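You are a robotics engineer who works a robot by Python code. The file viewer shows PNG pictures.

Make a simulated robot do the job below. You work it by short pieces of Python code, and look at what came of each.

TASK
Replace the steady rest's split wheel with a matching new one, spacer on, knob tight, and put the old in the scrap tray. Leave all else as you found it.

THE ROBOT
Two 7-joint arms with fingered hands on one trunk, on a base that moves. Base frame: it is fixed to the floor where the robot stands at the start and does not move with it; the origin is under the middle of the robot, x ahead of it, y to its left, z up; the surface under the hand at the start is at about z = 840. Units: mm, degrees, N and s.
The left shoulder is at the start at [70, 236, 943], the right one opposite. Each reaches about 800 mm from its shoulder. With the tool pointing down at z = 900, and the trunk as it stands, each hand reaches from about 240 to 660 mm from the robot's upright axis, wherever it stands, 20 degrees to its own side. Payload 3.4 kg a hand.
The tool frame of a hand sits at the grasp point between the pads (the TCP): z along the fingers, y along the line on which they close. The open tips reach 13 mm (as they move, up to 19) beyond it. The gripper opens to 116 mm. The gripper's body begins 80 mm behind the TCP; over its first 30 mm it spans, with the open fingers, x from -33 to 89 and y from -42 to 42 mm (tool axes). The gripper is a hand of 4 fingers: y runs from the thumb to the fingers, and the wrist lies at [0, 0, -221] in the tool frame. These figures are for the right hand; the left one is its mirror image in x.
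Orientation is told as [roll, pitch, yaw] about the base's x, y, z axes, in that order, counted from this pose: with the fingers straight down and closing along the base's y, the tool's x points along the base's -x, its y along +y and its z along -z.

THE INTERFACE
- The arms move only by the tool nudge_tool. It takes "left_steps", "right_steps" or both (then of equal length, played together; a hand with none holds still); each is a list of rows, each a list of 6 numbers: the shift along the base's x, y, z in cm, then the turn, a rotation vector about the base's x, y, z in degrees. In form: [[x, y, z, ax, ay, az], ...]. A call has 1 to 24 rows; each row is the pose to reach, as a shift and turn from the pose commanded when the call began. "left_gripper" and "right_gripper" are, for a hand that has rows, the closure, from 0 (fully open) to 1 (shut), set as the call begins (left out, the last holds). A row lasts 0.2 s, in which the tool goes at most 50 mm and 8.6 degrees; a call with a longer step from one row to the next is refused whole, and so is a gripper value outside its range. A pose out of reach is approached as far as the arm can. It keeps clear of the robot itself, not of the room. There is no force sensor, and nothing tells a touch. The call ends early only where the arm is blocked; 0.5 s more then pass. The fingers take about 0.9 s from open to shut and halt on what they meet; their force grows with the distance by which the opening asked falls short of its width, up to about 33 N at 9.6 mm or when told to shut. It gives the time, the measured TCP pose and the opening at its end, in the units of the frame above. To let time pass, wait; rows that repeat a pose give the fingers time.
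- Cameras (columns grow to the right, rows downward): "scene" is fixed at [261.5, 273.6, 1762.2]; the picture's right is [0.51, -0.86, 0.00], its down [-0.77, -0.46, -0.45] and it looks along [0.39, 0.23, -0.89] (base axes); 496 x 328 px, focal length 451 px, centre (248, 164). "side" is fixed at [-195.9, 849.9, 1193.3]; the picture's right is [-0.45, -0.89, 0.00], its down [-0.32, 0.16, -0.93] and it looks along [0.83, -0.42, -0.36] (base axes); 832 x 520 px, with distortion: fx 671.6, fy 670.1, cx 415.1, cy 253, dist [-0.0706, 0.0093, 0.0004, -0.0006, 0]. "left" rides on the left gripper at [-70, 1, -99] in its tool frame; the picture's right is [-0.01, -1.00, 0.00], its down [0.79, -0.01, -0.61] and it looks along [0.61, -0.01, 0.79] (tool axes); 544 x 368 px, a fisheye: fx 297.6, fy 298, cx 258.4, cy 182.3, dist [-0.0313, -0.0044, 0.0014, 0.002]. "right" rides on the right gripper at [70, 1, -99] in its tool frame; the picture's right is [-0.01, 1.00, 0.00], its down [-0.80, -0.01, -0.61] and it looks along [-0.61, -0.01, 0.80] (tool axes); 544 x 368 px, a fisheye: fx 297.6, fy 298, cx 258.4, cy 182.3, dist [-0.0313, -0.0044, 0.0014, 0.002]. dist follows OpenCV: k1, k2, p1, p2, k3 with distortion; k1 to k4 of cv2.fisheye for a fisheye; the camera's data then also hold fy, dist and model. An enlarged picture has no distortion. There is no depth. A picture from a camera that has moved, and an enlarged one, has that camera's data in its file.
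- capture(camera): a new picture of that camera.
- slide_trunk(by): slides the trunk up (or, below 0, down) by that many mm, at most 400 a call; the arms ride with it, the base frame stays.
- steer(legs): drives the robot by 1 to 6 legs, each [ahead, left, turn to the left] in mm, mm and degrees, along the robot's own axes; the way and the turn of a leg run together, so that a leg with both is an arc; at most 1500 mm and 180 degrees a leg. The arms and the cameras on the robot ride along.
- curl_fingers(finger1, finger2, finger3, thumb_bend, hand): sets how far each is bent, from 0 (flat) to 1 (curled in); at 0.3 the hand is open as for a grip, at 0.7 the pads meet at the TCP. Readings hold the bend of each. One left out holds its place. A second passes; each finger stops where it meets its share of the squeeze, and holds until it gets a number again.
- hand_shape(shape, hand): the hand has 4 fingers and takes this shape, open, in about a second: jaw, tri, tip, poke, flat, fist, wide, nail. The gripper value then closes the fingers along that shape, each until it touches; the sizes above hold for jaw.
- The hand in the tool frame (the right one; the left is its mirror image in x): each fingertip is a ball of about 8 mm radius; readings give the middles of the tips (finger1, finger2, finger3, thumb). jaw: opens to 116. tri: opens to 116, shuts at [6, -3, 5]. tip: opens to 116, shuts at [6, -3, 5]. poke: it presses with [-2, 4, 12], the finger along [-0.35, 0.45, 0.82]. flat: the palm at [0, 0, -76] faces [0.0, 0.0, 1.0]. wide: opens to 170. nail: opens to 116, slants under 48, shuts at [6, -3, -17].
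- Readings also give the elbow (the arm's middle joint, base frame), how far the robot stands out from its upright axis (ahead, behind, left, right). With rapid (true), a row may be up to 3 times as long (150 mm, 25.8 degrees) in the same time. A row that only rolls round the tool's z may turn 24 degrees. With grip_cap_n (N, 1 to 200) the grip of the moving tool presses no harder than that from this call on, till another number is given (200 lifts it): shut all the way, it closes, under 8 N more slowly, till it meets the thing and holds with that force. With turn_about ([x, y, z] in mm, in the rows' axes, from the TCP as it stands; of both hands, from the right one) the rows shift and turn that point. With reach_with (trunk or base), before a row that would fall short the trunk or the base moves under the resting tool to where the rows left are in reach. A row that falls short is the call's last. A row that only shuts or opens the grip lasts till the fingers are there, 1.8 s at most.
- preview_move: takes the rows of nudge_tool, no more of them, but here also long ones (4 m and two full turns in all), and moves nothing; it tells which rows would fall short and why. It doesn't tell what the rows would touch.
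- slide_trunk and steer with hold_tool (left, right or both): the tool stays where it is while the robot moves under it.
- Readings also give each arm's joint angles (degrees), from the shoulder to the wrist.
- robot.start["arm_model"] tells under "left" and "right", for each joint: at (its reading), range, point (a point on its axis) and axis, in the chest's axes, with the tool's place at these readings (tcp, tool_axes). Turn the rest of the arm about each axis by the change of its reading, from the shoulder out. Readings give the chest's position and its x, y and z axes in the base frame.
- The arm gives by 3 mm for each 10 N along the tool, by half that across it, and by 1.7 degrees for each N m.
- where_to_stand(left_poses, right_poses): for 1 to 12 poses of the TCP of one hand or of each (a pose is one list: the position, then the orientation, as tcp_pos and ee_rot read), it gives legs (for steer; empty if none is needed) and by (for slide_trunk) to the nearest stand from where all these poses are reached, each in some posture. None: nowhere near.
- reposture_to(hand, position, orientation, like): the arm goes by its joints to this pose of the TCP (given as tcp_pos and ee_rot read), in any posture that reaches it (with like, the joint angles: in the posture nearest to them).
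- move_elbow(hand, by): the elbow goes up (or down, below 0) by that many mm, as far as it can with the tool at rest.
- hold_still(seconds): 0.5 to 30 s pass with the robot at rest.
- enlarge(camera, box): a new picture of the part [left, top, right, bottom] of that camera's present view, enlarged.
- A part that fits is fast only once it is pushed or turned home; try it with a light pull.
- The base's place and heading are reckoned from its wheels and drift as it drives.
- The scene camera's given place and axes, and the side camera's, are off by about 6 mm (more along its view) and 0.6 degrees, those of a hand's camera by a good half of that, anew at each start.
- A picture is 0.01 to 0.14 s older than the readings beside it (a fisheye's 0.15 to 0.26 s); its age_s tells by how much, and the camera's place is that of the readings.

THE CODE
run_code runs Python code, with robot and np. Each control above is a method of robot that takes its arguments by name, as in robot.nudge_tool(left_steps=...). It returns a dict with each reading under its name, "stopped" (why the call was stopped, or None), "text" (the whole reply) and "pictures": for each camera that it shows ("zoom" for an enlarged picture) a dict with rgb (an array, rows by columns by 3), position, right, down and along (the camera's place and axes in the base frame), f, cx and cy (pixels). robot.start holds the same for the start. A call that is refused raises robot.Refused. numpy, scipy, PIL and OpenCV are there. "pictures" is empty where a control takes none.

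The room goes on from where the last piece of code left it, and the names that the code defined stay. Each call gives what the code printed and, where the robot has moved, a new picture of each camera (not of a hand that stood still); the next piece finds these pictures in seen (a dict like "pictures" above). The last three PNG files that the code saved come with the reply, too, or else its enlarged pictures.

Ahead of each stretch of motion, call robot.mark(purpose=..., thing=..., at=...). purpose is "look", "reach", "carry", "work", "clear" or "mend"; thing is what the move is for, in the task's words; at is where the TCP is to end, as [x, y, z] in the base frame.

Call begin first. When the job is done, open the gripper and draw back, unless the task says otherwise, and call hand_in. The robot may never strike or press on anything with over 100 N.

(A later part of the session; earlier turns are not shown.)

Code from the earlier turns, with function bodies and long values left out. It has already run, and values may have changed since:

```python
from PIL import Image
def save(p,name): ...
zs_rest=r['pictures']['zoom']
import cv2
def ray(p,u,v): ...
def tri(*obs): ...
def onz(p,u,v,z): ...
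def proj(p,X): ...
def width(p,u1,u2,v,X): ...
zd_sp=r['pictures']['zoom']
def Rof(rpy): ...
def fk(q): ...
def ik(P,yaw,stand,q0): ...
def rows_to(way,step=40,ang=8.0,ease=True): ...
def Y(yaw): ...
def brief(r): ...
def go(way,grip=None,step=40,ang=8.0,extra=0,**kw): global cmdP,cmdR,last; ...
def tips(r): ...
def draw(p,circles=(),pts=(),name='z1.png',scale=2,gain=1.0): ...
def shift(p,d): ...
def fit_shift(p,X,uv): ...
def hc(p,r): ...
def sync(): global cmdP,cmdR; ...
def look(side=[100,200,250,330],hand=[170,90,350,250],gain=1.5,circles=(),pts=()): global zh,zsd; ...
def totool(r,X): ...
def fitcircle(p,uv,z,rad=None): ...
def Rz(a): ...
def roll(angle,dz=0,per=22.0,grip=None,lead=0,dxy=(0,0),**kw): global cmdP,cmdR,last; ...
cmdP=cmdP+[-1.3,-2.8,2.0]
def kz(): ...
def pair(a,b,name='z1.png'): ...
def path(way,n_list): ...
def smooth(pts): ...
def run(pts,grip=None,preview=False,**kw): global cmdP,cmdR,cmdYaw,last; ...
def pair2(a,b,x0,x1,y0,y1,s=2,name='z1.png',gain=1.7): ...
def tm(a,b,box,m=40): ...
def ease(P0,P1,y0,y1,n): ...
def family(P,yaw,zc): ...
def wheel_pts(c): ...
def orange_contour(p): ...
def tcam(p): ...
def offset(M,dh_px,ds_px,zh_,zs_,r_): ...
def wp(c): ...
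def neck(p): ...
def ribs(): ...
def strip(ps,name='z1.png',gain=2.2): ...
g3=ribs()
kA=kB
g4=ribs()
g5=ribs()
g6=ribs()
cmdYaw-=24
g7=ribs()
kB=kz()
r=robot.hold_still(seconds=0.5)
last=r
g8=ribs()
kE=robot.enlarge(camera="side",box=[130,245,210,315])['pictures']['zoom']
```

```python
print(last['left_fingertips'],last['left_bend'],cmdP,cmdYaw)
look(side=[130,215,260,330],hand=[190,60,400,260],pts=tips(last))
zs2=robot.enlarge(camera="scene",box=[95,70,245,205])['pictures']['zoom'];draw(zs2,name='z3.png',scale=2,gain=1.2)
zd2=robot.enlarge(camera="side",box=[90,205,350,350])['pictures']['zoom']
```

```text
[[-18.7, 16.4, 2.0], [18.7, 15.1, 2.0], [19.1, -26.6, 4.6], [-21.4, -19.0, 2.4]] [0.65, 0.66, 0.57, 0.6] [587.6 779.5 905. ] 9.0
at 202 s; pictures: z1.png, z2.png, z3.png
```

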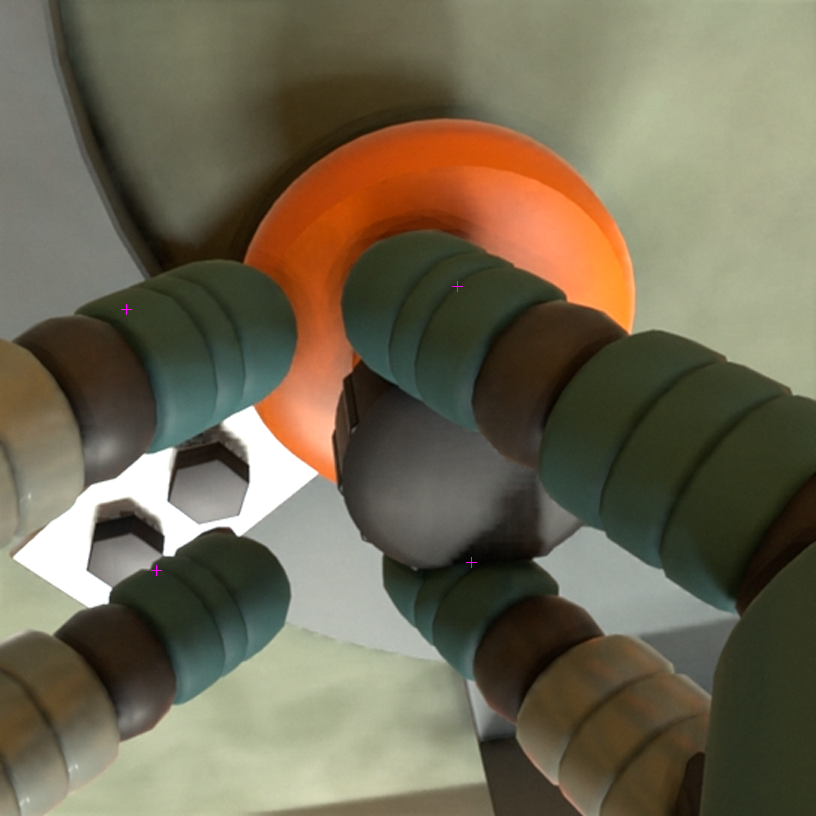

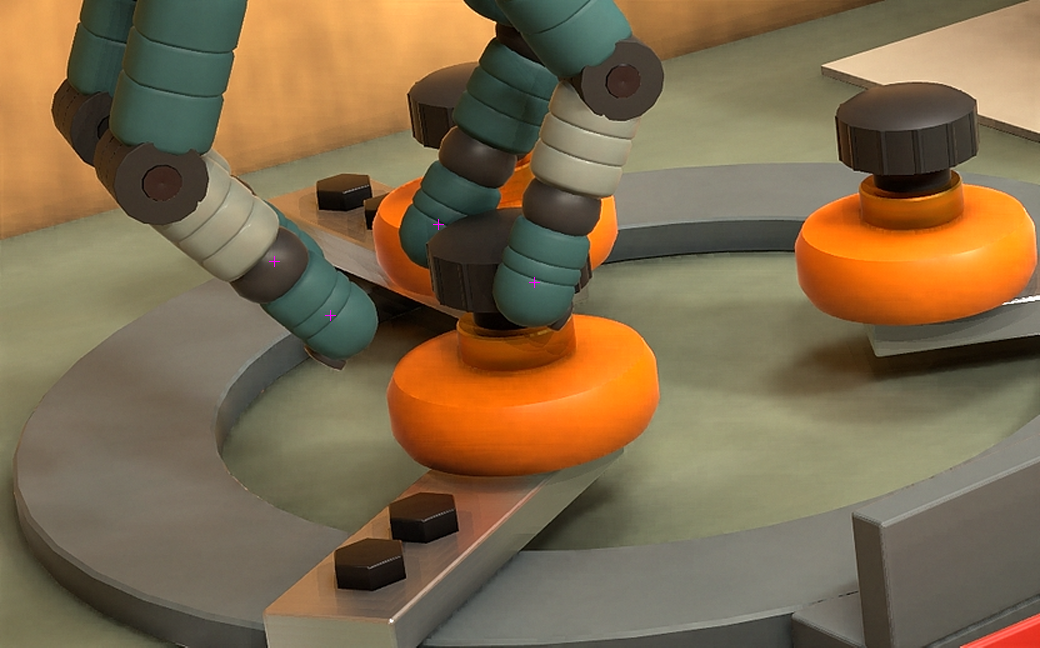

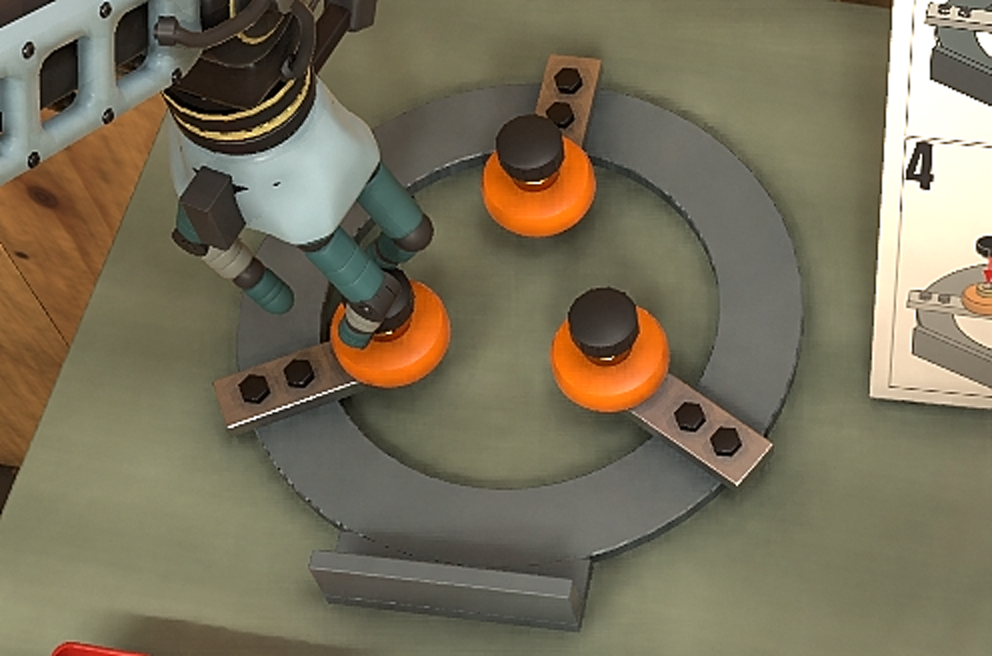

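```python
def rest_pose(p,s,uv):
    zs=[863.3,863.3,863.3,863.3,863.3,904.5,904.5]
    return np.array([onz(p,a/s,b/s,z)[:2] for (a,b),z in zip(uv,zs)])
# order: split-arm outer bolt, inner bolt, right-arm inner bolt, outer bolt, far-arm outer bolt, far knob, right knob
O=rest_pose(zs_rest,1,[(107,191),(131,184),(338,218),(357,233),(288,35),(262,67),(293,163)])
N=rest_pose(zs2,2,[(254,387),(299,372),(690,415),(725,440),(568,80),(529,143),(603,318)])
def rigid(O,N):
    a=O-O.mean(0);b=N-N.mean(0);th=np.arctan2((a[:,0]*b[:,1]-a[:,1]*b[:,0]).sum(),(a*b).sum());R=Rz(np.degrees(th))[:2,:2]
    k=O[1]+(O[1]-O[0])/np.linalg.norm(O[1]-O[0])*48
    print('turn',np.degrees(th).round(1),'centre shift',(N.mean(0)-O.mean(0)).round(1),'knob shift',(R@(k-O.mean(0))+N.mean(0)-k).round(1),'res',np.abs(a@R.T-b).max().round(1))
rigid(O,N)
```

```text
turn 3.4 centre shift [  4.4 -28.1] knob shift [  1.5 -30.5] res 1.0
at 202 s; pictures: none, as the robot has not moved
```

```python
robot.mark(purpose="mend",thing="steady rest (slide back to its place)",at=[586,808,905])
r=run(path([(cmdP+[-1.5,28,0],cmdYaw)],[10]),grip=0.72)
print(r['left_fingertips'])
look(side=[110,215,240,330],hand=[190,60,400,260])
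zs2=robot.enlarge(camera="scene",box=[95,70,245,205])['pictures']['zoom'];draw(zs2,name='z3.png',scale=2,gain=1.2)
```

```text
t 204.9 pos [586.3, 808.7, 903.4] rot [-0.2, -0.1, 8.7] w 31.3 q [28.5, 98.3, -68.6, 58.7, -59.9, 61.3, -97.7] stopped None
[[-18.7, 23.9, 5.1], [19.9, 23.5, 4.6], [19.2, -24.0, 4.2], [-18.9, -24.0, 4.7]]
at 205 s; pictures: scene, left, side, z1.png, z2.png, z3.png
```

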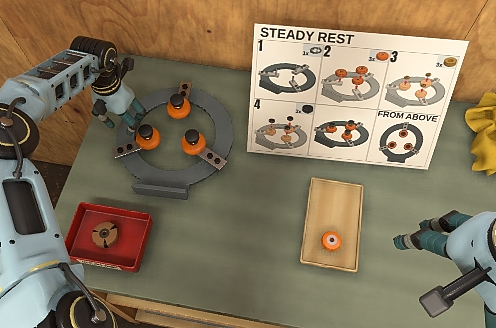

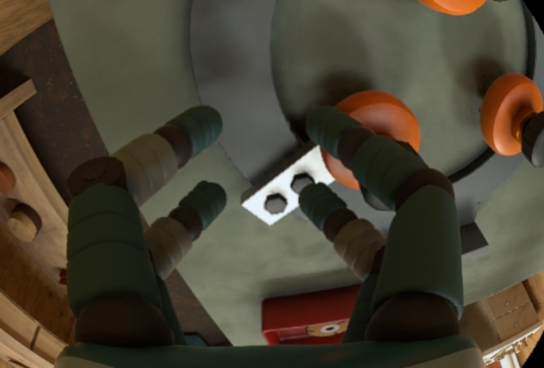

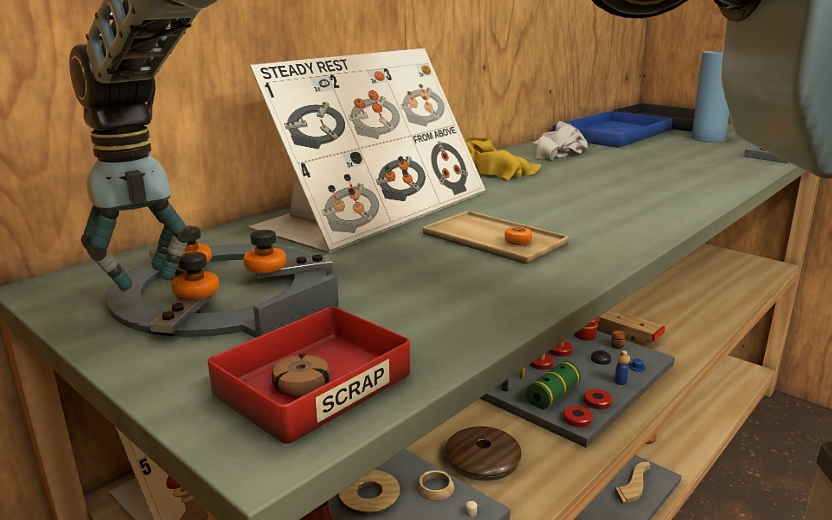

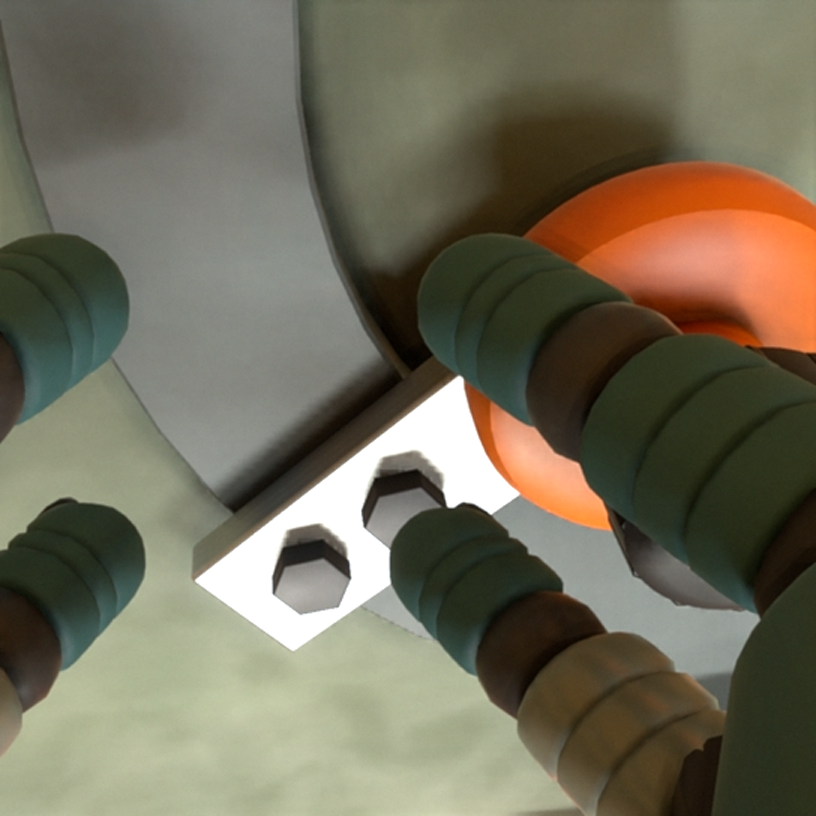

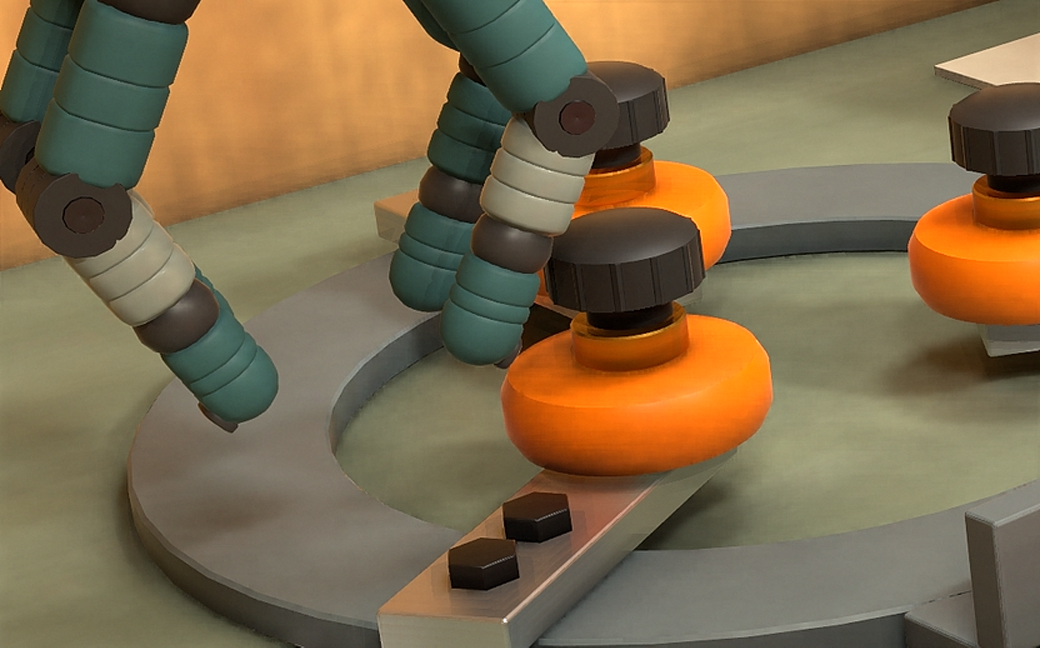

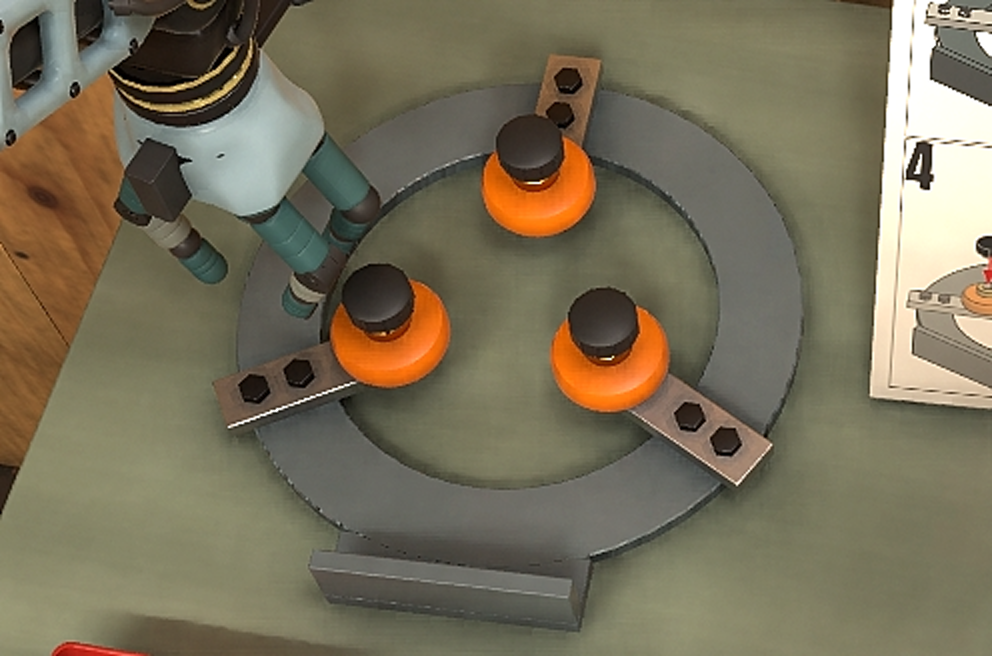

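```python
KN=[589.1,749.2]
pts=smooth(path([([*cmdP[:2],930],15),([*KN,932],88),([*KN,915],90),([*KN,905.5],90)],[2,9,2,2]))
robot.mark(purpose="mend",thing="knob and steady rest",at=[589.1,749.2,905.5])
r=run(pts,grip=0.64)
look(side=[145,230,245,315]);g9=ribs();strip([g9],'z3.png',gain=2.6)
```

```text
t 208.4 pos [587.3, 748.8, 905.3] rot [0.2, -0.3, 89.6] w 40.9 q [23.5, 102.2, -62.1, 73.5, -65.5, 58.3, -3.4] stopped None
at 208 s; pictures: scene, left, side, z1.png, z2.png, z3.png
```

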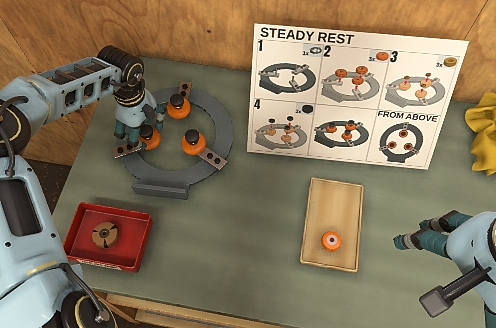

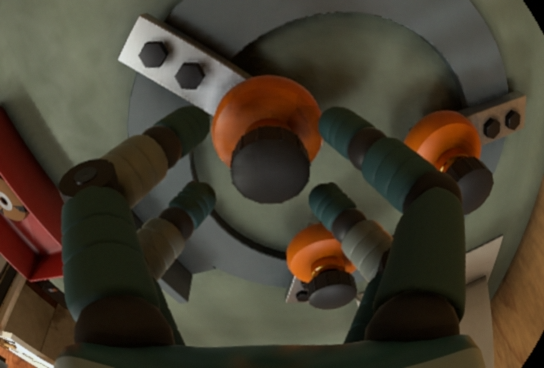

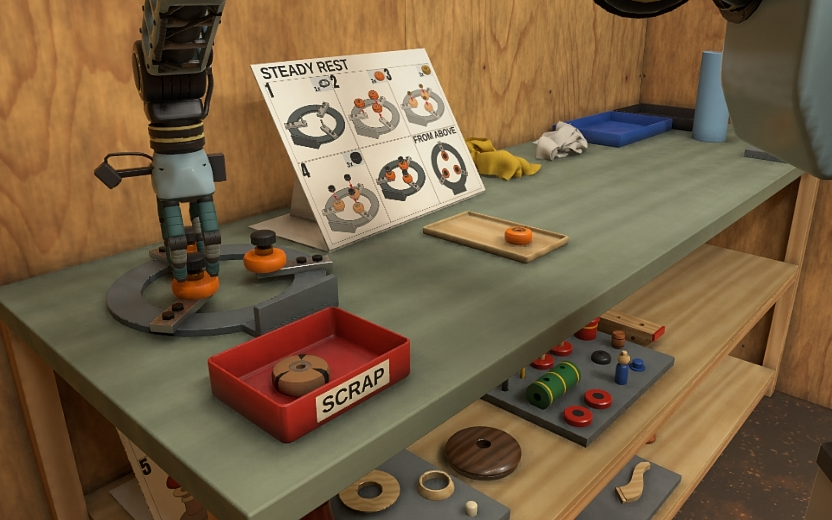

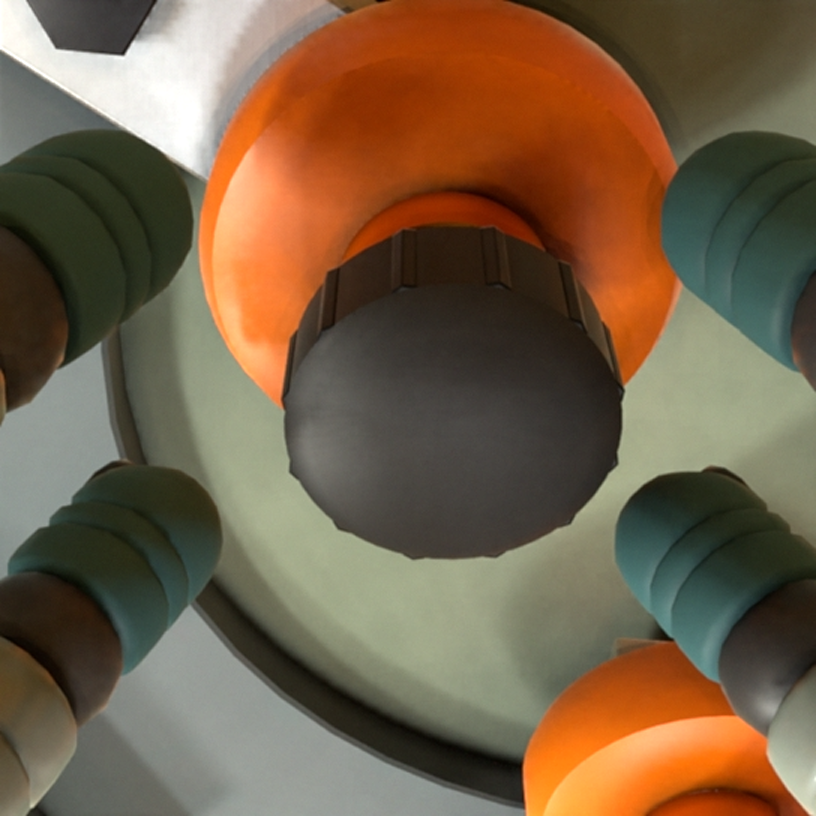

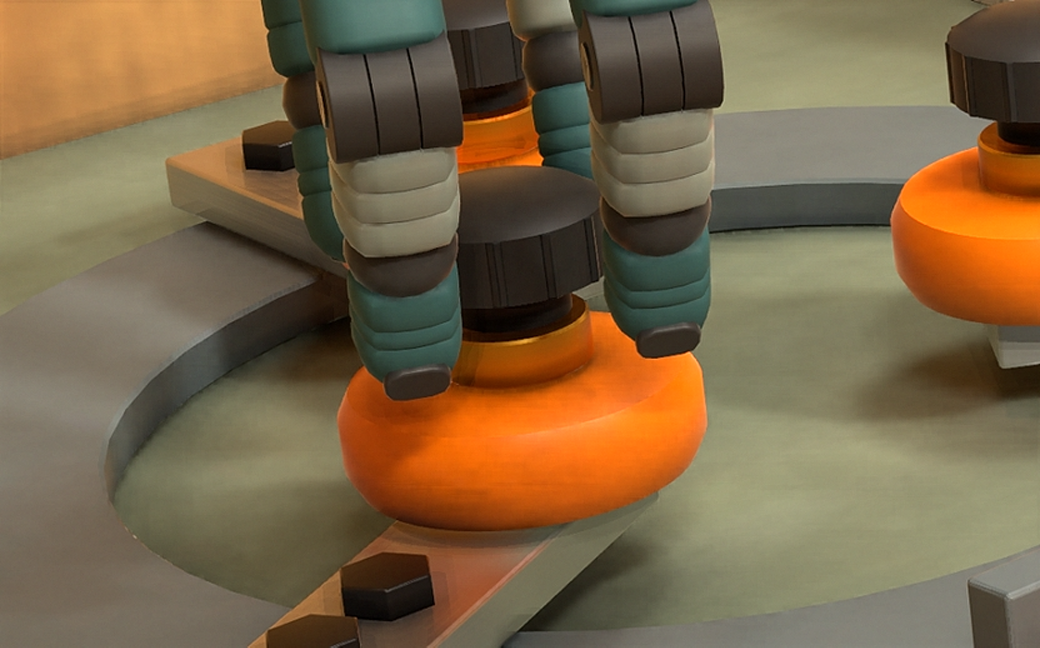

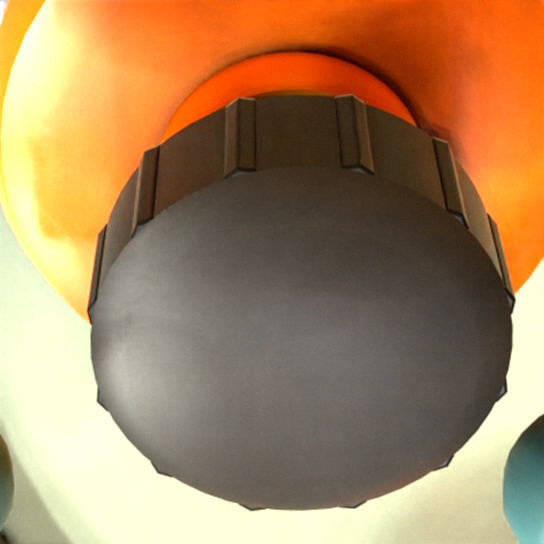

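```python
r=run([(cmdP+[2.4,-1.2,0],90)])
r=run([(cmdP,90)],grip=0.93,grip_cap_n=24)
r=robot.hold_still(seconds=0.5);last=r
print(r['left_fingertips'])
ga=ribs()
robot.mark(purpose="work",thing="knob (check that it is tight)",at=[591.5,748,905.5])
r=roll(-20,dz=0,per=5);cmdYaw-=20;print(r['left_fingertips'])
gb=ribs();strip([g9,ga,gb],gain=2.6)
```

```text
t 208.9 pos [591.1, 748.5, 904.2] rot [0.2, -0.4, 89.6] w 40.9 q [23.5, 101.6, -61.5, 73.0, -66.1, 58.7, -3.2] stopped None
t 210.3 pos [591.6, 749.4, 903.9] rot [0.2, -0.3, 89.6] w 11.8 q [23.5, 101.6, -61.6, 73.0, -66.0, 58.6, -3.2] stopped None
[[-19.3, 10.4, 3.0], [19.4, 11.0, 3.2], [18.7, -10.4, 2.8], [-19.1, -11.0, 3.8]]
t 212.2 pos [591.3, 749.0, 903.8] rot [0.1, 0.1, 70.0] w 8.8 q [24.2, 101.5, -62.2, 72.9, -65.9, 58.6, -22.9] stopped None
[[-18.3, 12.0, 4.1], [18.7, 6.9, 2.3], [19.4, -9.6, 3.3], [-20.8, -7.0, 2.5]]
at 212 s; pictures: scene, left, side, z1.png
```

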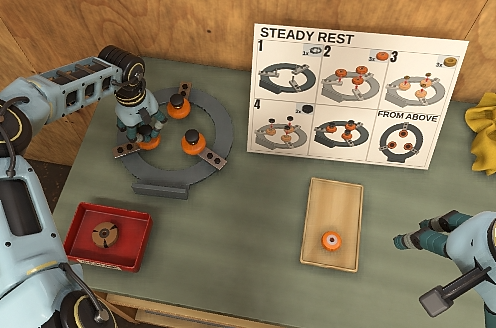

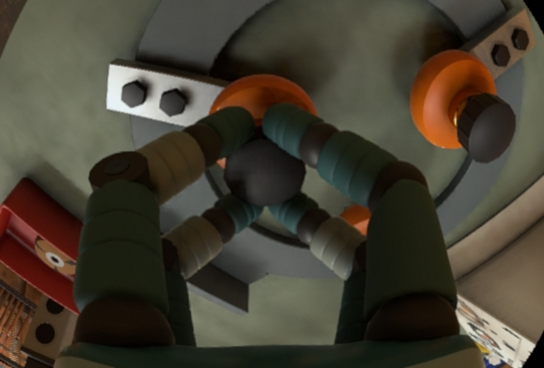

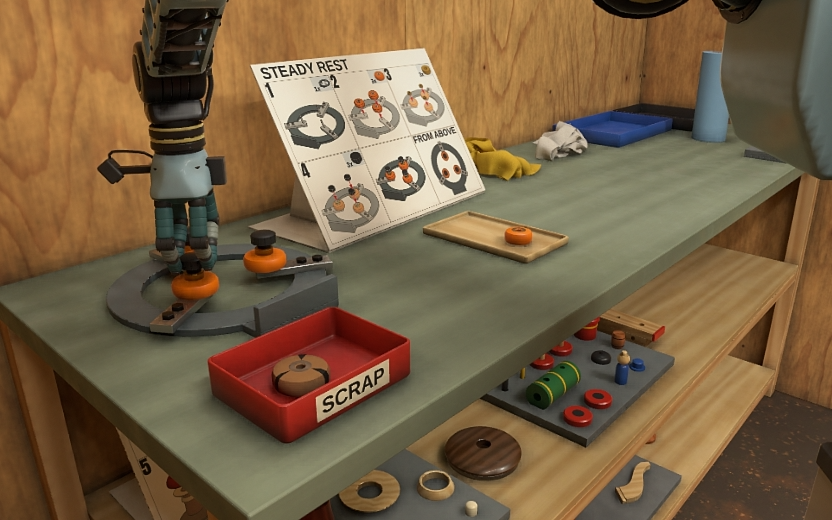

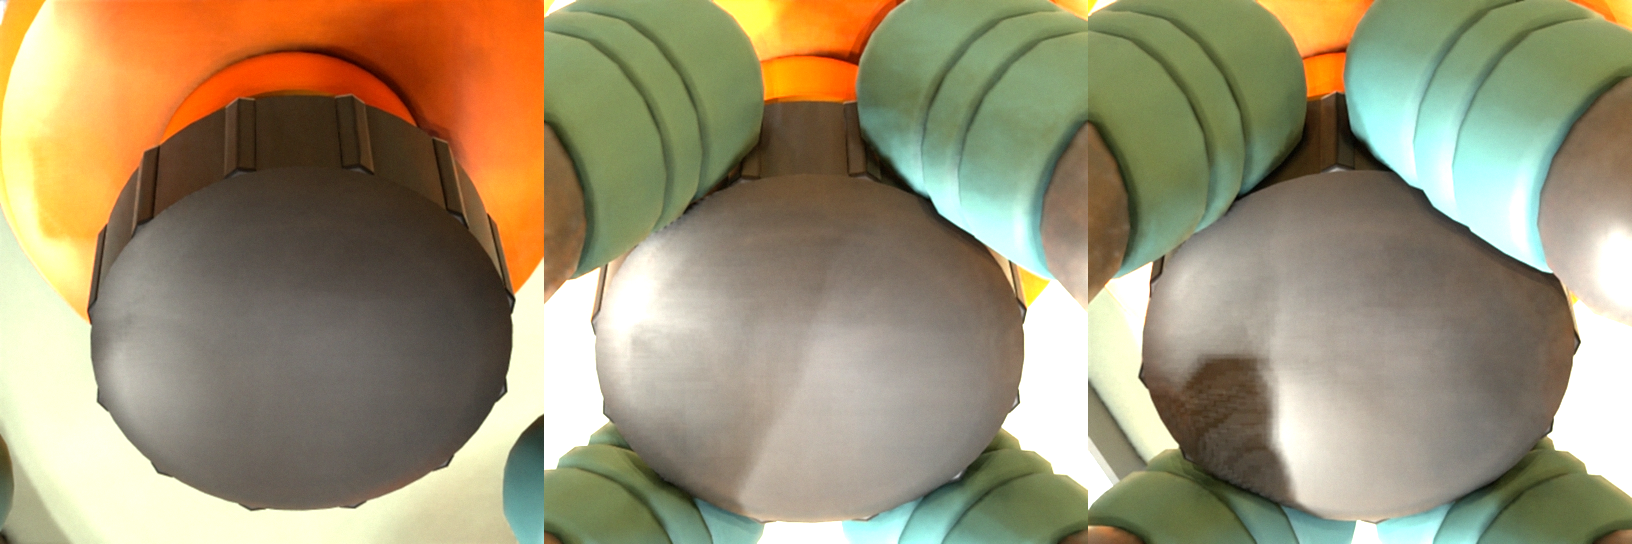

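```python
robot.mark(purpose="mend",thing="steady rest (slide back to its place)",at=[588.5,779.5,905.5])
r=run(ease(cmdP.copy(),[589.0,780.0,905.5],70,65,10))
print(r['left_fingertips'])
gc=ribs();strip([gb,gc],gain=2.6,name='z2.png')
zs2=robot.enlarge(camera="scene",box=[95,70,230,195])['pictures']['zoom']
Image.fromarray(cv2.resize(np.hstack([zs_rest['rgb'],zs2['rgb']]),None,fx=1.5,fy=1.5,interpolation=cv2.INTER_CUBIC)).save('z1.png')
for name,b in [('right wheel',(262,145,335,218)),('right bolts',(325,205,385,260)),('far wheel',(235,50,302,122)),('split bolts',(85,172,145,215))]: print(name,tm(zs_rest,zs2,b,m=30))
```

```text
t 214.8 pos [591.2, 775.7, 904.2] rot [-0.2, 0.1, 64.5] w 9.1 q [24.6, 99.9, -63.9, 65.4, -62.0, 59.8, -35.8] stopped None
[[-18.7, 7.7, 2.1], [19.3, 11.1, 3.2], [18.3, -16.9, 5.4], [-19.7, -10.1, 4.3]]
right wheel (np.int64(11), np.int64(-1), 0.96)
right bolts (np.int64(11), np.int64(-1), 0.9)
far wheel (np.int64(9), np.int64(0), 0.94)
split bolts (np.int64(11), np.int64(0), 0.91)
at 215 s; pictures: scene, left, side, z2.png, z1.png
```

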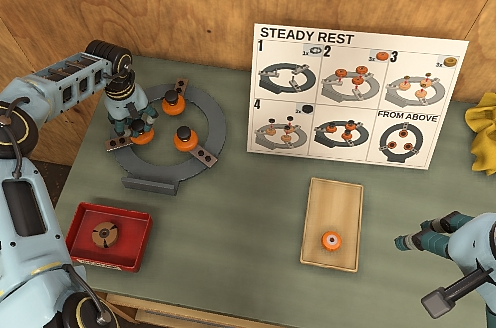

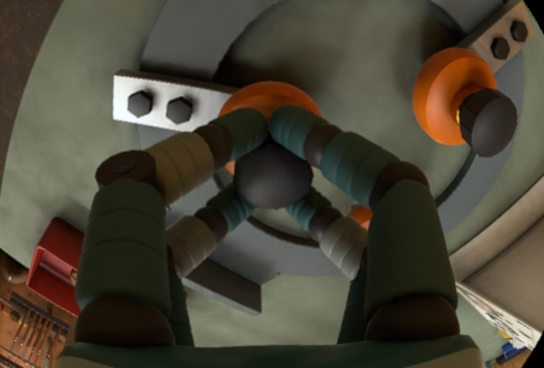

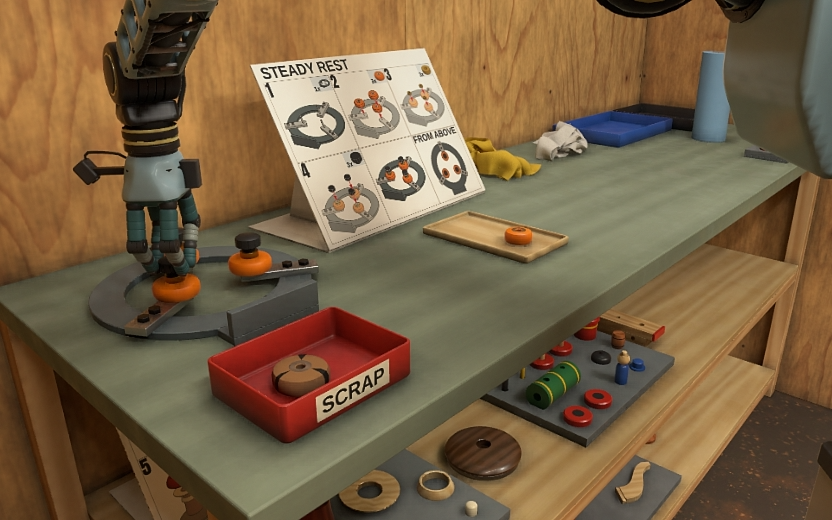

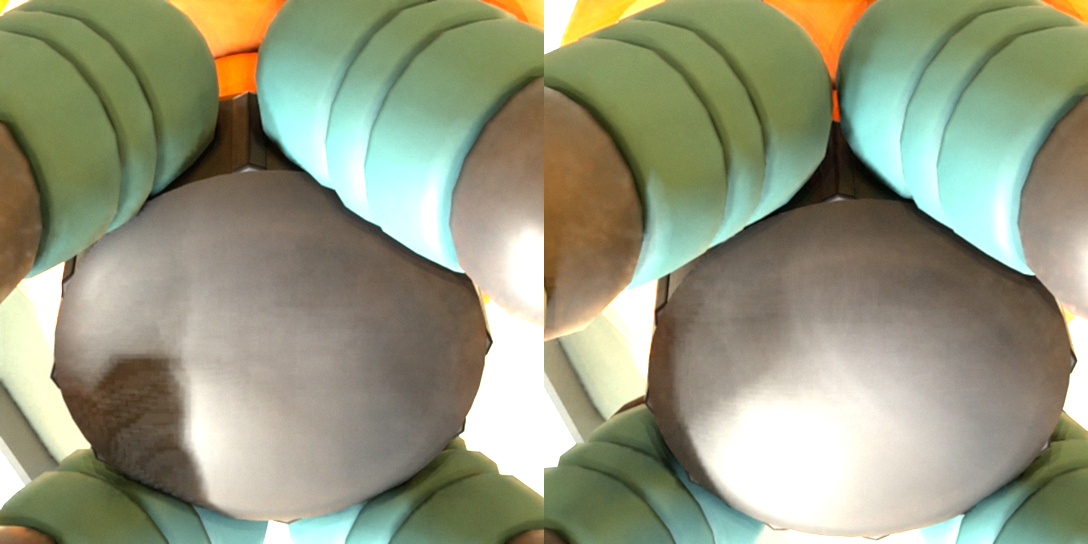

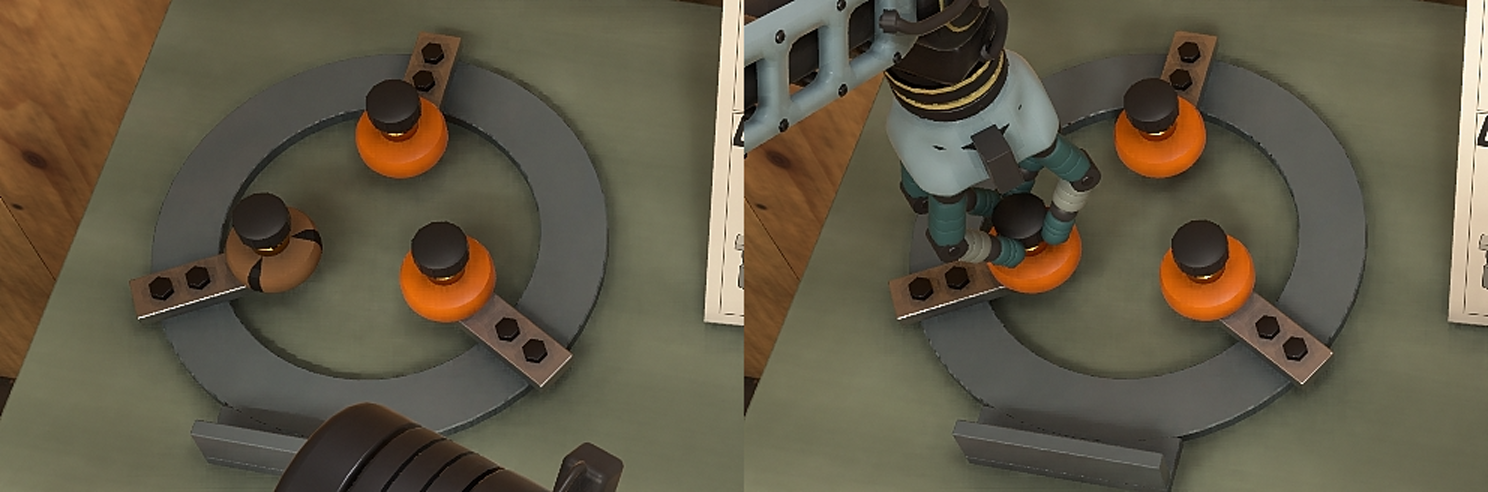

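```python
Pe=cmdP+[-4.5,7.7,0]
r=run(ease(cmdP.copy(),Pe,65,64,4)+[(Pe,64)]+ease(Pe,[588.0,780.8,905.5],64,64,2))
print(r['left_fingertips'])
gd=ribs();strip([gc,gd],gain=2.6,name='z2.png')
zs2=robot.enlarge(camera="scene",box=[95,70,230,195])['pictures']['zoom']
for name,b in [('right wheel',(262,145,335,218)),('right bolts',(325,205,385,260)),('far wheel',(235,50,302,122)),('split bolts',(85,172,145,215))]: print(name,tm(zs_rest,zs2,b,m=30))
```

```text
t 216.7 pos [589.1, 783.0, 904.0] rot [-0.2, -0.2, 63.8] w 8.6 q [24.4, 101.0, -64.6, 66.5, -61.5, 58.9, -36.7] stopped None
[[-19.4, 8.3, 3.5], [19.4, 10.5, 4.1], [18.3, -16.9, 5.4], [-19.1, -8.2, 4.4]]
right wheel (np.int64(2), np.int64(-2), 0.97)
right bolts (np.int64(2), np.int64(-2), 0.91)
far wheel (np.int64(2), np.int64(-1), 0.93)
split bolts (np.int64(3), np.int64(-2), 0.85)
at 217 s; pictures: scene, left, side, z2.png
```

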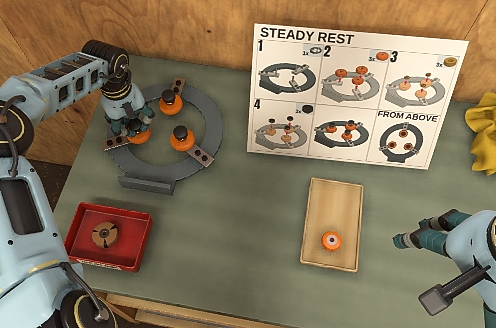

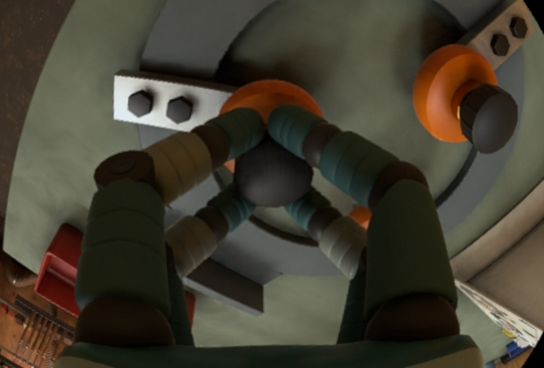

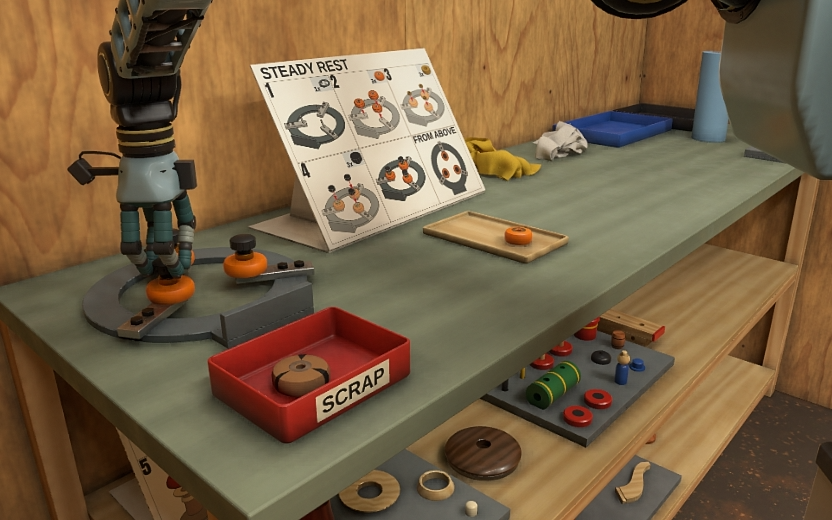

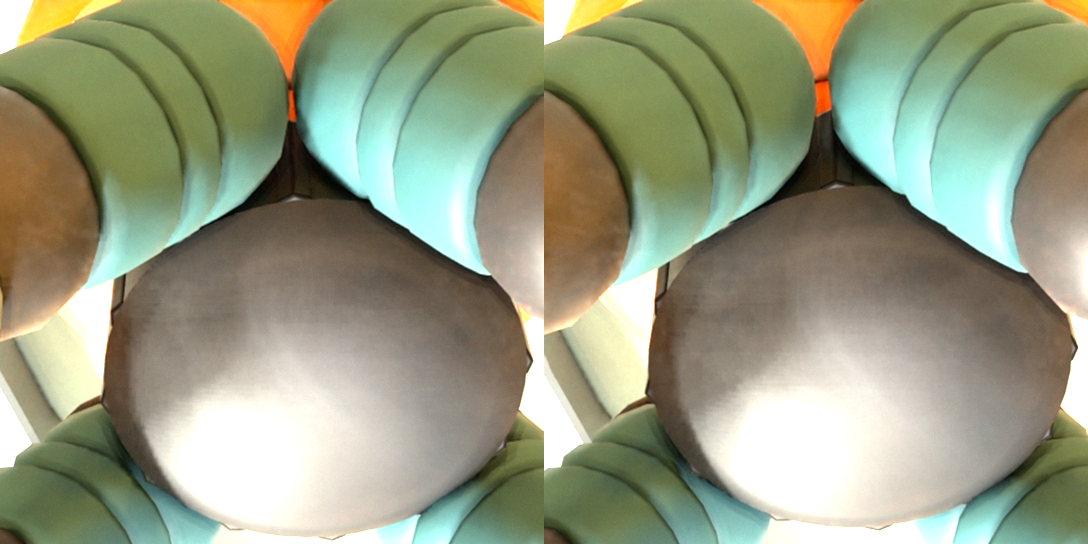

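```python
robot.mark(purpose="clear",thing="knob",at=[590,779,905.5])
d=Y(64)@np.array([0,-2.5,0])
r=run([(cmdP+[d[0],d[1],0],64)]*4,grip=0.62)
print(r['left_fingertips'])
ge=ribs();strip([gd,ge],gain=2.6,name='z2.png')
zs2=robot.enlarge(camera="scene",box=[95,70,230,195])['pictures']['zoom']
for name,b in [('right wheel',(262,145,335,218)),('right bolts',(325,205,385,260)),('far wheel',(235,50,302,122)),('split bolts',(85,172,145,215))]: print(name,tm(zs_rest,zs2,b,m=30))
```

```text
t 217.6 pos [588.8, 781.0, 904.7] rot [0.0, 0.0, 63.7] w 43.8 q [24.4, 100.5, -64.2, 65.9, -62.0, 59.6, -36.5] stopped None
[[-17.9, 29.8, 4.4], [19.2, 29.3, 4.6], [19.0, -30.1, 4.5], [-18.6, -30.4, 4.7]]
right wheel (np.int64(2), np.int64(-2), 0.97)
right bolts (np.int64(2), np.int64(-2), 0.91)
far wheel (np.int64(2), np.int64(-1), 0.93)
split bolts (np.int64(1), np.int64(-1), 0.76)
at 218 s; pictures: scene, left, side, z2.png
```

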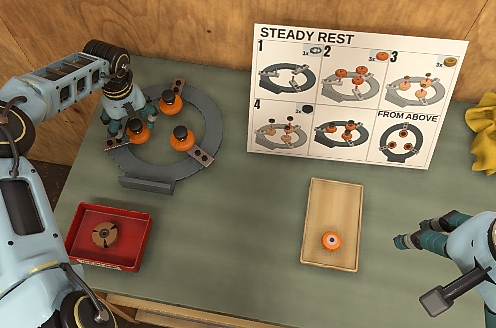

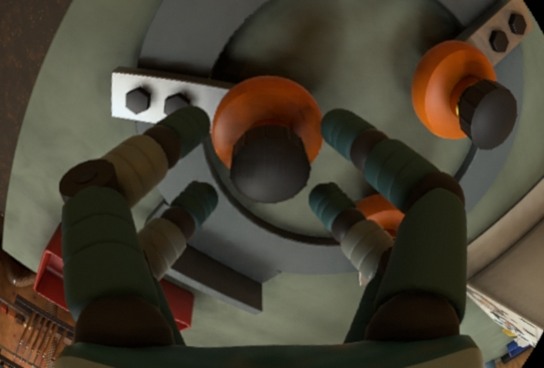

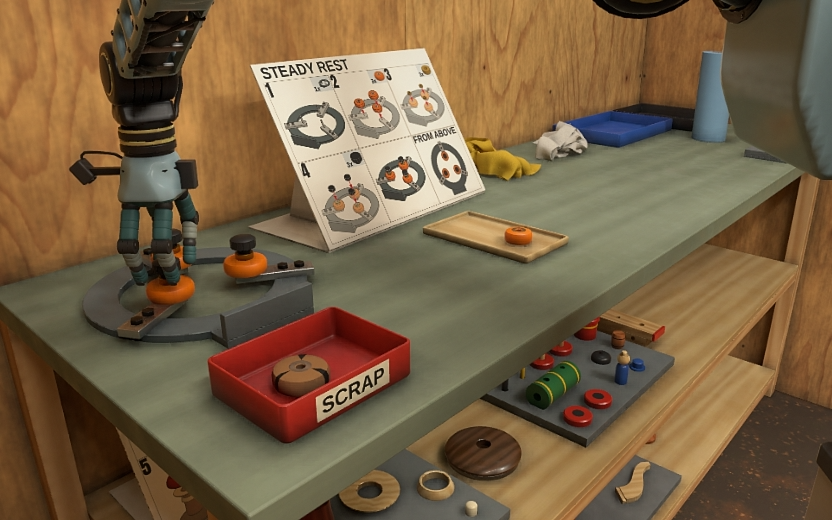

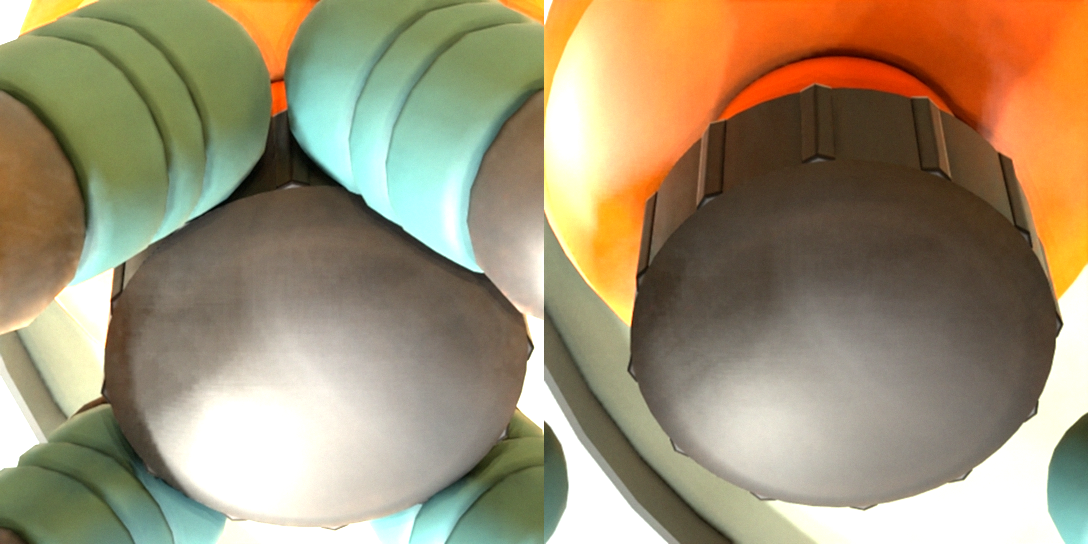

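```python
robot.mark(purpose="clear",thing="steady rest",at=[480,560,1060])
r=run(path([([*cmdP[:2],945],64)],[2]))
pts=smooth(path([([575,760,1000],55),([480,560,1060],10)],[2,7]))
r=run(pts,grip=0.0,grip_cap_n=200)
print(r['text'])
zf=robot.enlarge(camera="side",box=[100,215,290,345])['pictures']['zoom'];draw(zf,name='z1.png',scale=1.3,gain=1.4)
kE=robot.enlarge(camera="side",box=[130,245,210,315])['pictures']['zoom']
Image.fromarray(np.clip(np.hstack([zd_sp['rgb'][:,180:680],kE['rgb'][:,180:680]])*1.8,0,255).astype(np.uint8)).save('z2.png')
zt=robot.enlarge(camera="side",box=[200,195,580,450])['pictures']['zoom'];draw(zt,name='z3.png',scale=1.3,gain=1.2)
```

```text
t 218.6 pos [588.7, 776.4, 942.7] rot [0.0, 0.0, 63.7] w 43.9 q [25.2, 105.4, -61.8, 69.7, -61.9, 63.0, -35.2] stopped None
t 220.9 pos [481.1, 561.2, 1060.5] rot [0.0, -0.2, 9.7] w 115.8 q [36.5, 130.9, -48.3, 128.5, -66.4, 67.9, -45.4] stopped None
clock: 220.9
left_tcp_pos: [481.1, 561.2, 1060.5]
left_ee_rot: [0.0, -0.2, 9.7]
left_grip_width: 115.8
left_shape: jaw
left_bend: [0.3, 0.3, 0.3, 0.3]
left_fingertips: [[-18.3, 65.9, 5.5], [19.3, 65.9, 4.9], [18.9, -66.2, 4.9], [-17.7, -66.2, 4.3]]
left_joint angles: [36.5, 130.9, -48.3, 128.5, -66.4, 67.9, -45.4]
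left_elbow: [229.5, 699.4, 1384.3]
right_tcp_pos: [459.0, 134.1, 1292.7]
right_ee_rot: [-0.1, 0.1, -29.3]
right_grip_width: 116.1
right_shape: jaw
right_bend: [0.3, 0.3, 0.3, 0.3]
right_fingertips: [[18.9, 66.7, 4.9], [-19.2, 65.8, 5.3], [-19.6, -66.4, 5.0], [19.4, -66.2, 4.6]]
right_joint angles: [121.2, -17.7, -80.1, 29.4, -74.0, 115.2, 143.4]
right_elbow: [199.4, 46.2, 1375.6]
left joints allow a turn about the tool's z of: [130.0, -230.0]
trunk travel left (down, up): [-750.0, 190.0]
robot x, y, heading: [11.8, 301.5, -29.3]
stands out: [519.0, 263.0, 535.0, 300.0]
chest position: [16.5, 296.6, 1242.2]
chest axes: [[0.872, -0.4896, -0.0018], [0.4896, 0.872, -0.0018], [0.0025, 0.0007, 1.0]]
at 221 s; pictures: scene, left, side, z1.png, z2.png, z3.png
```

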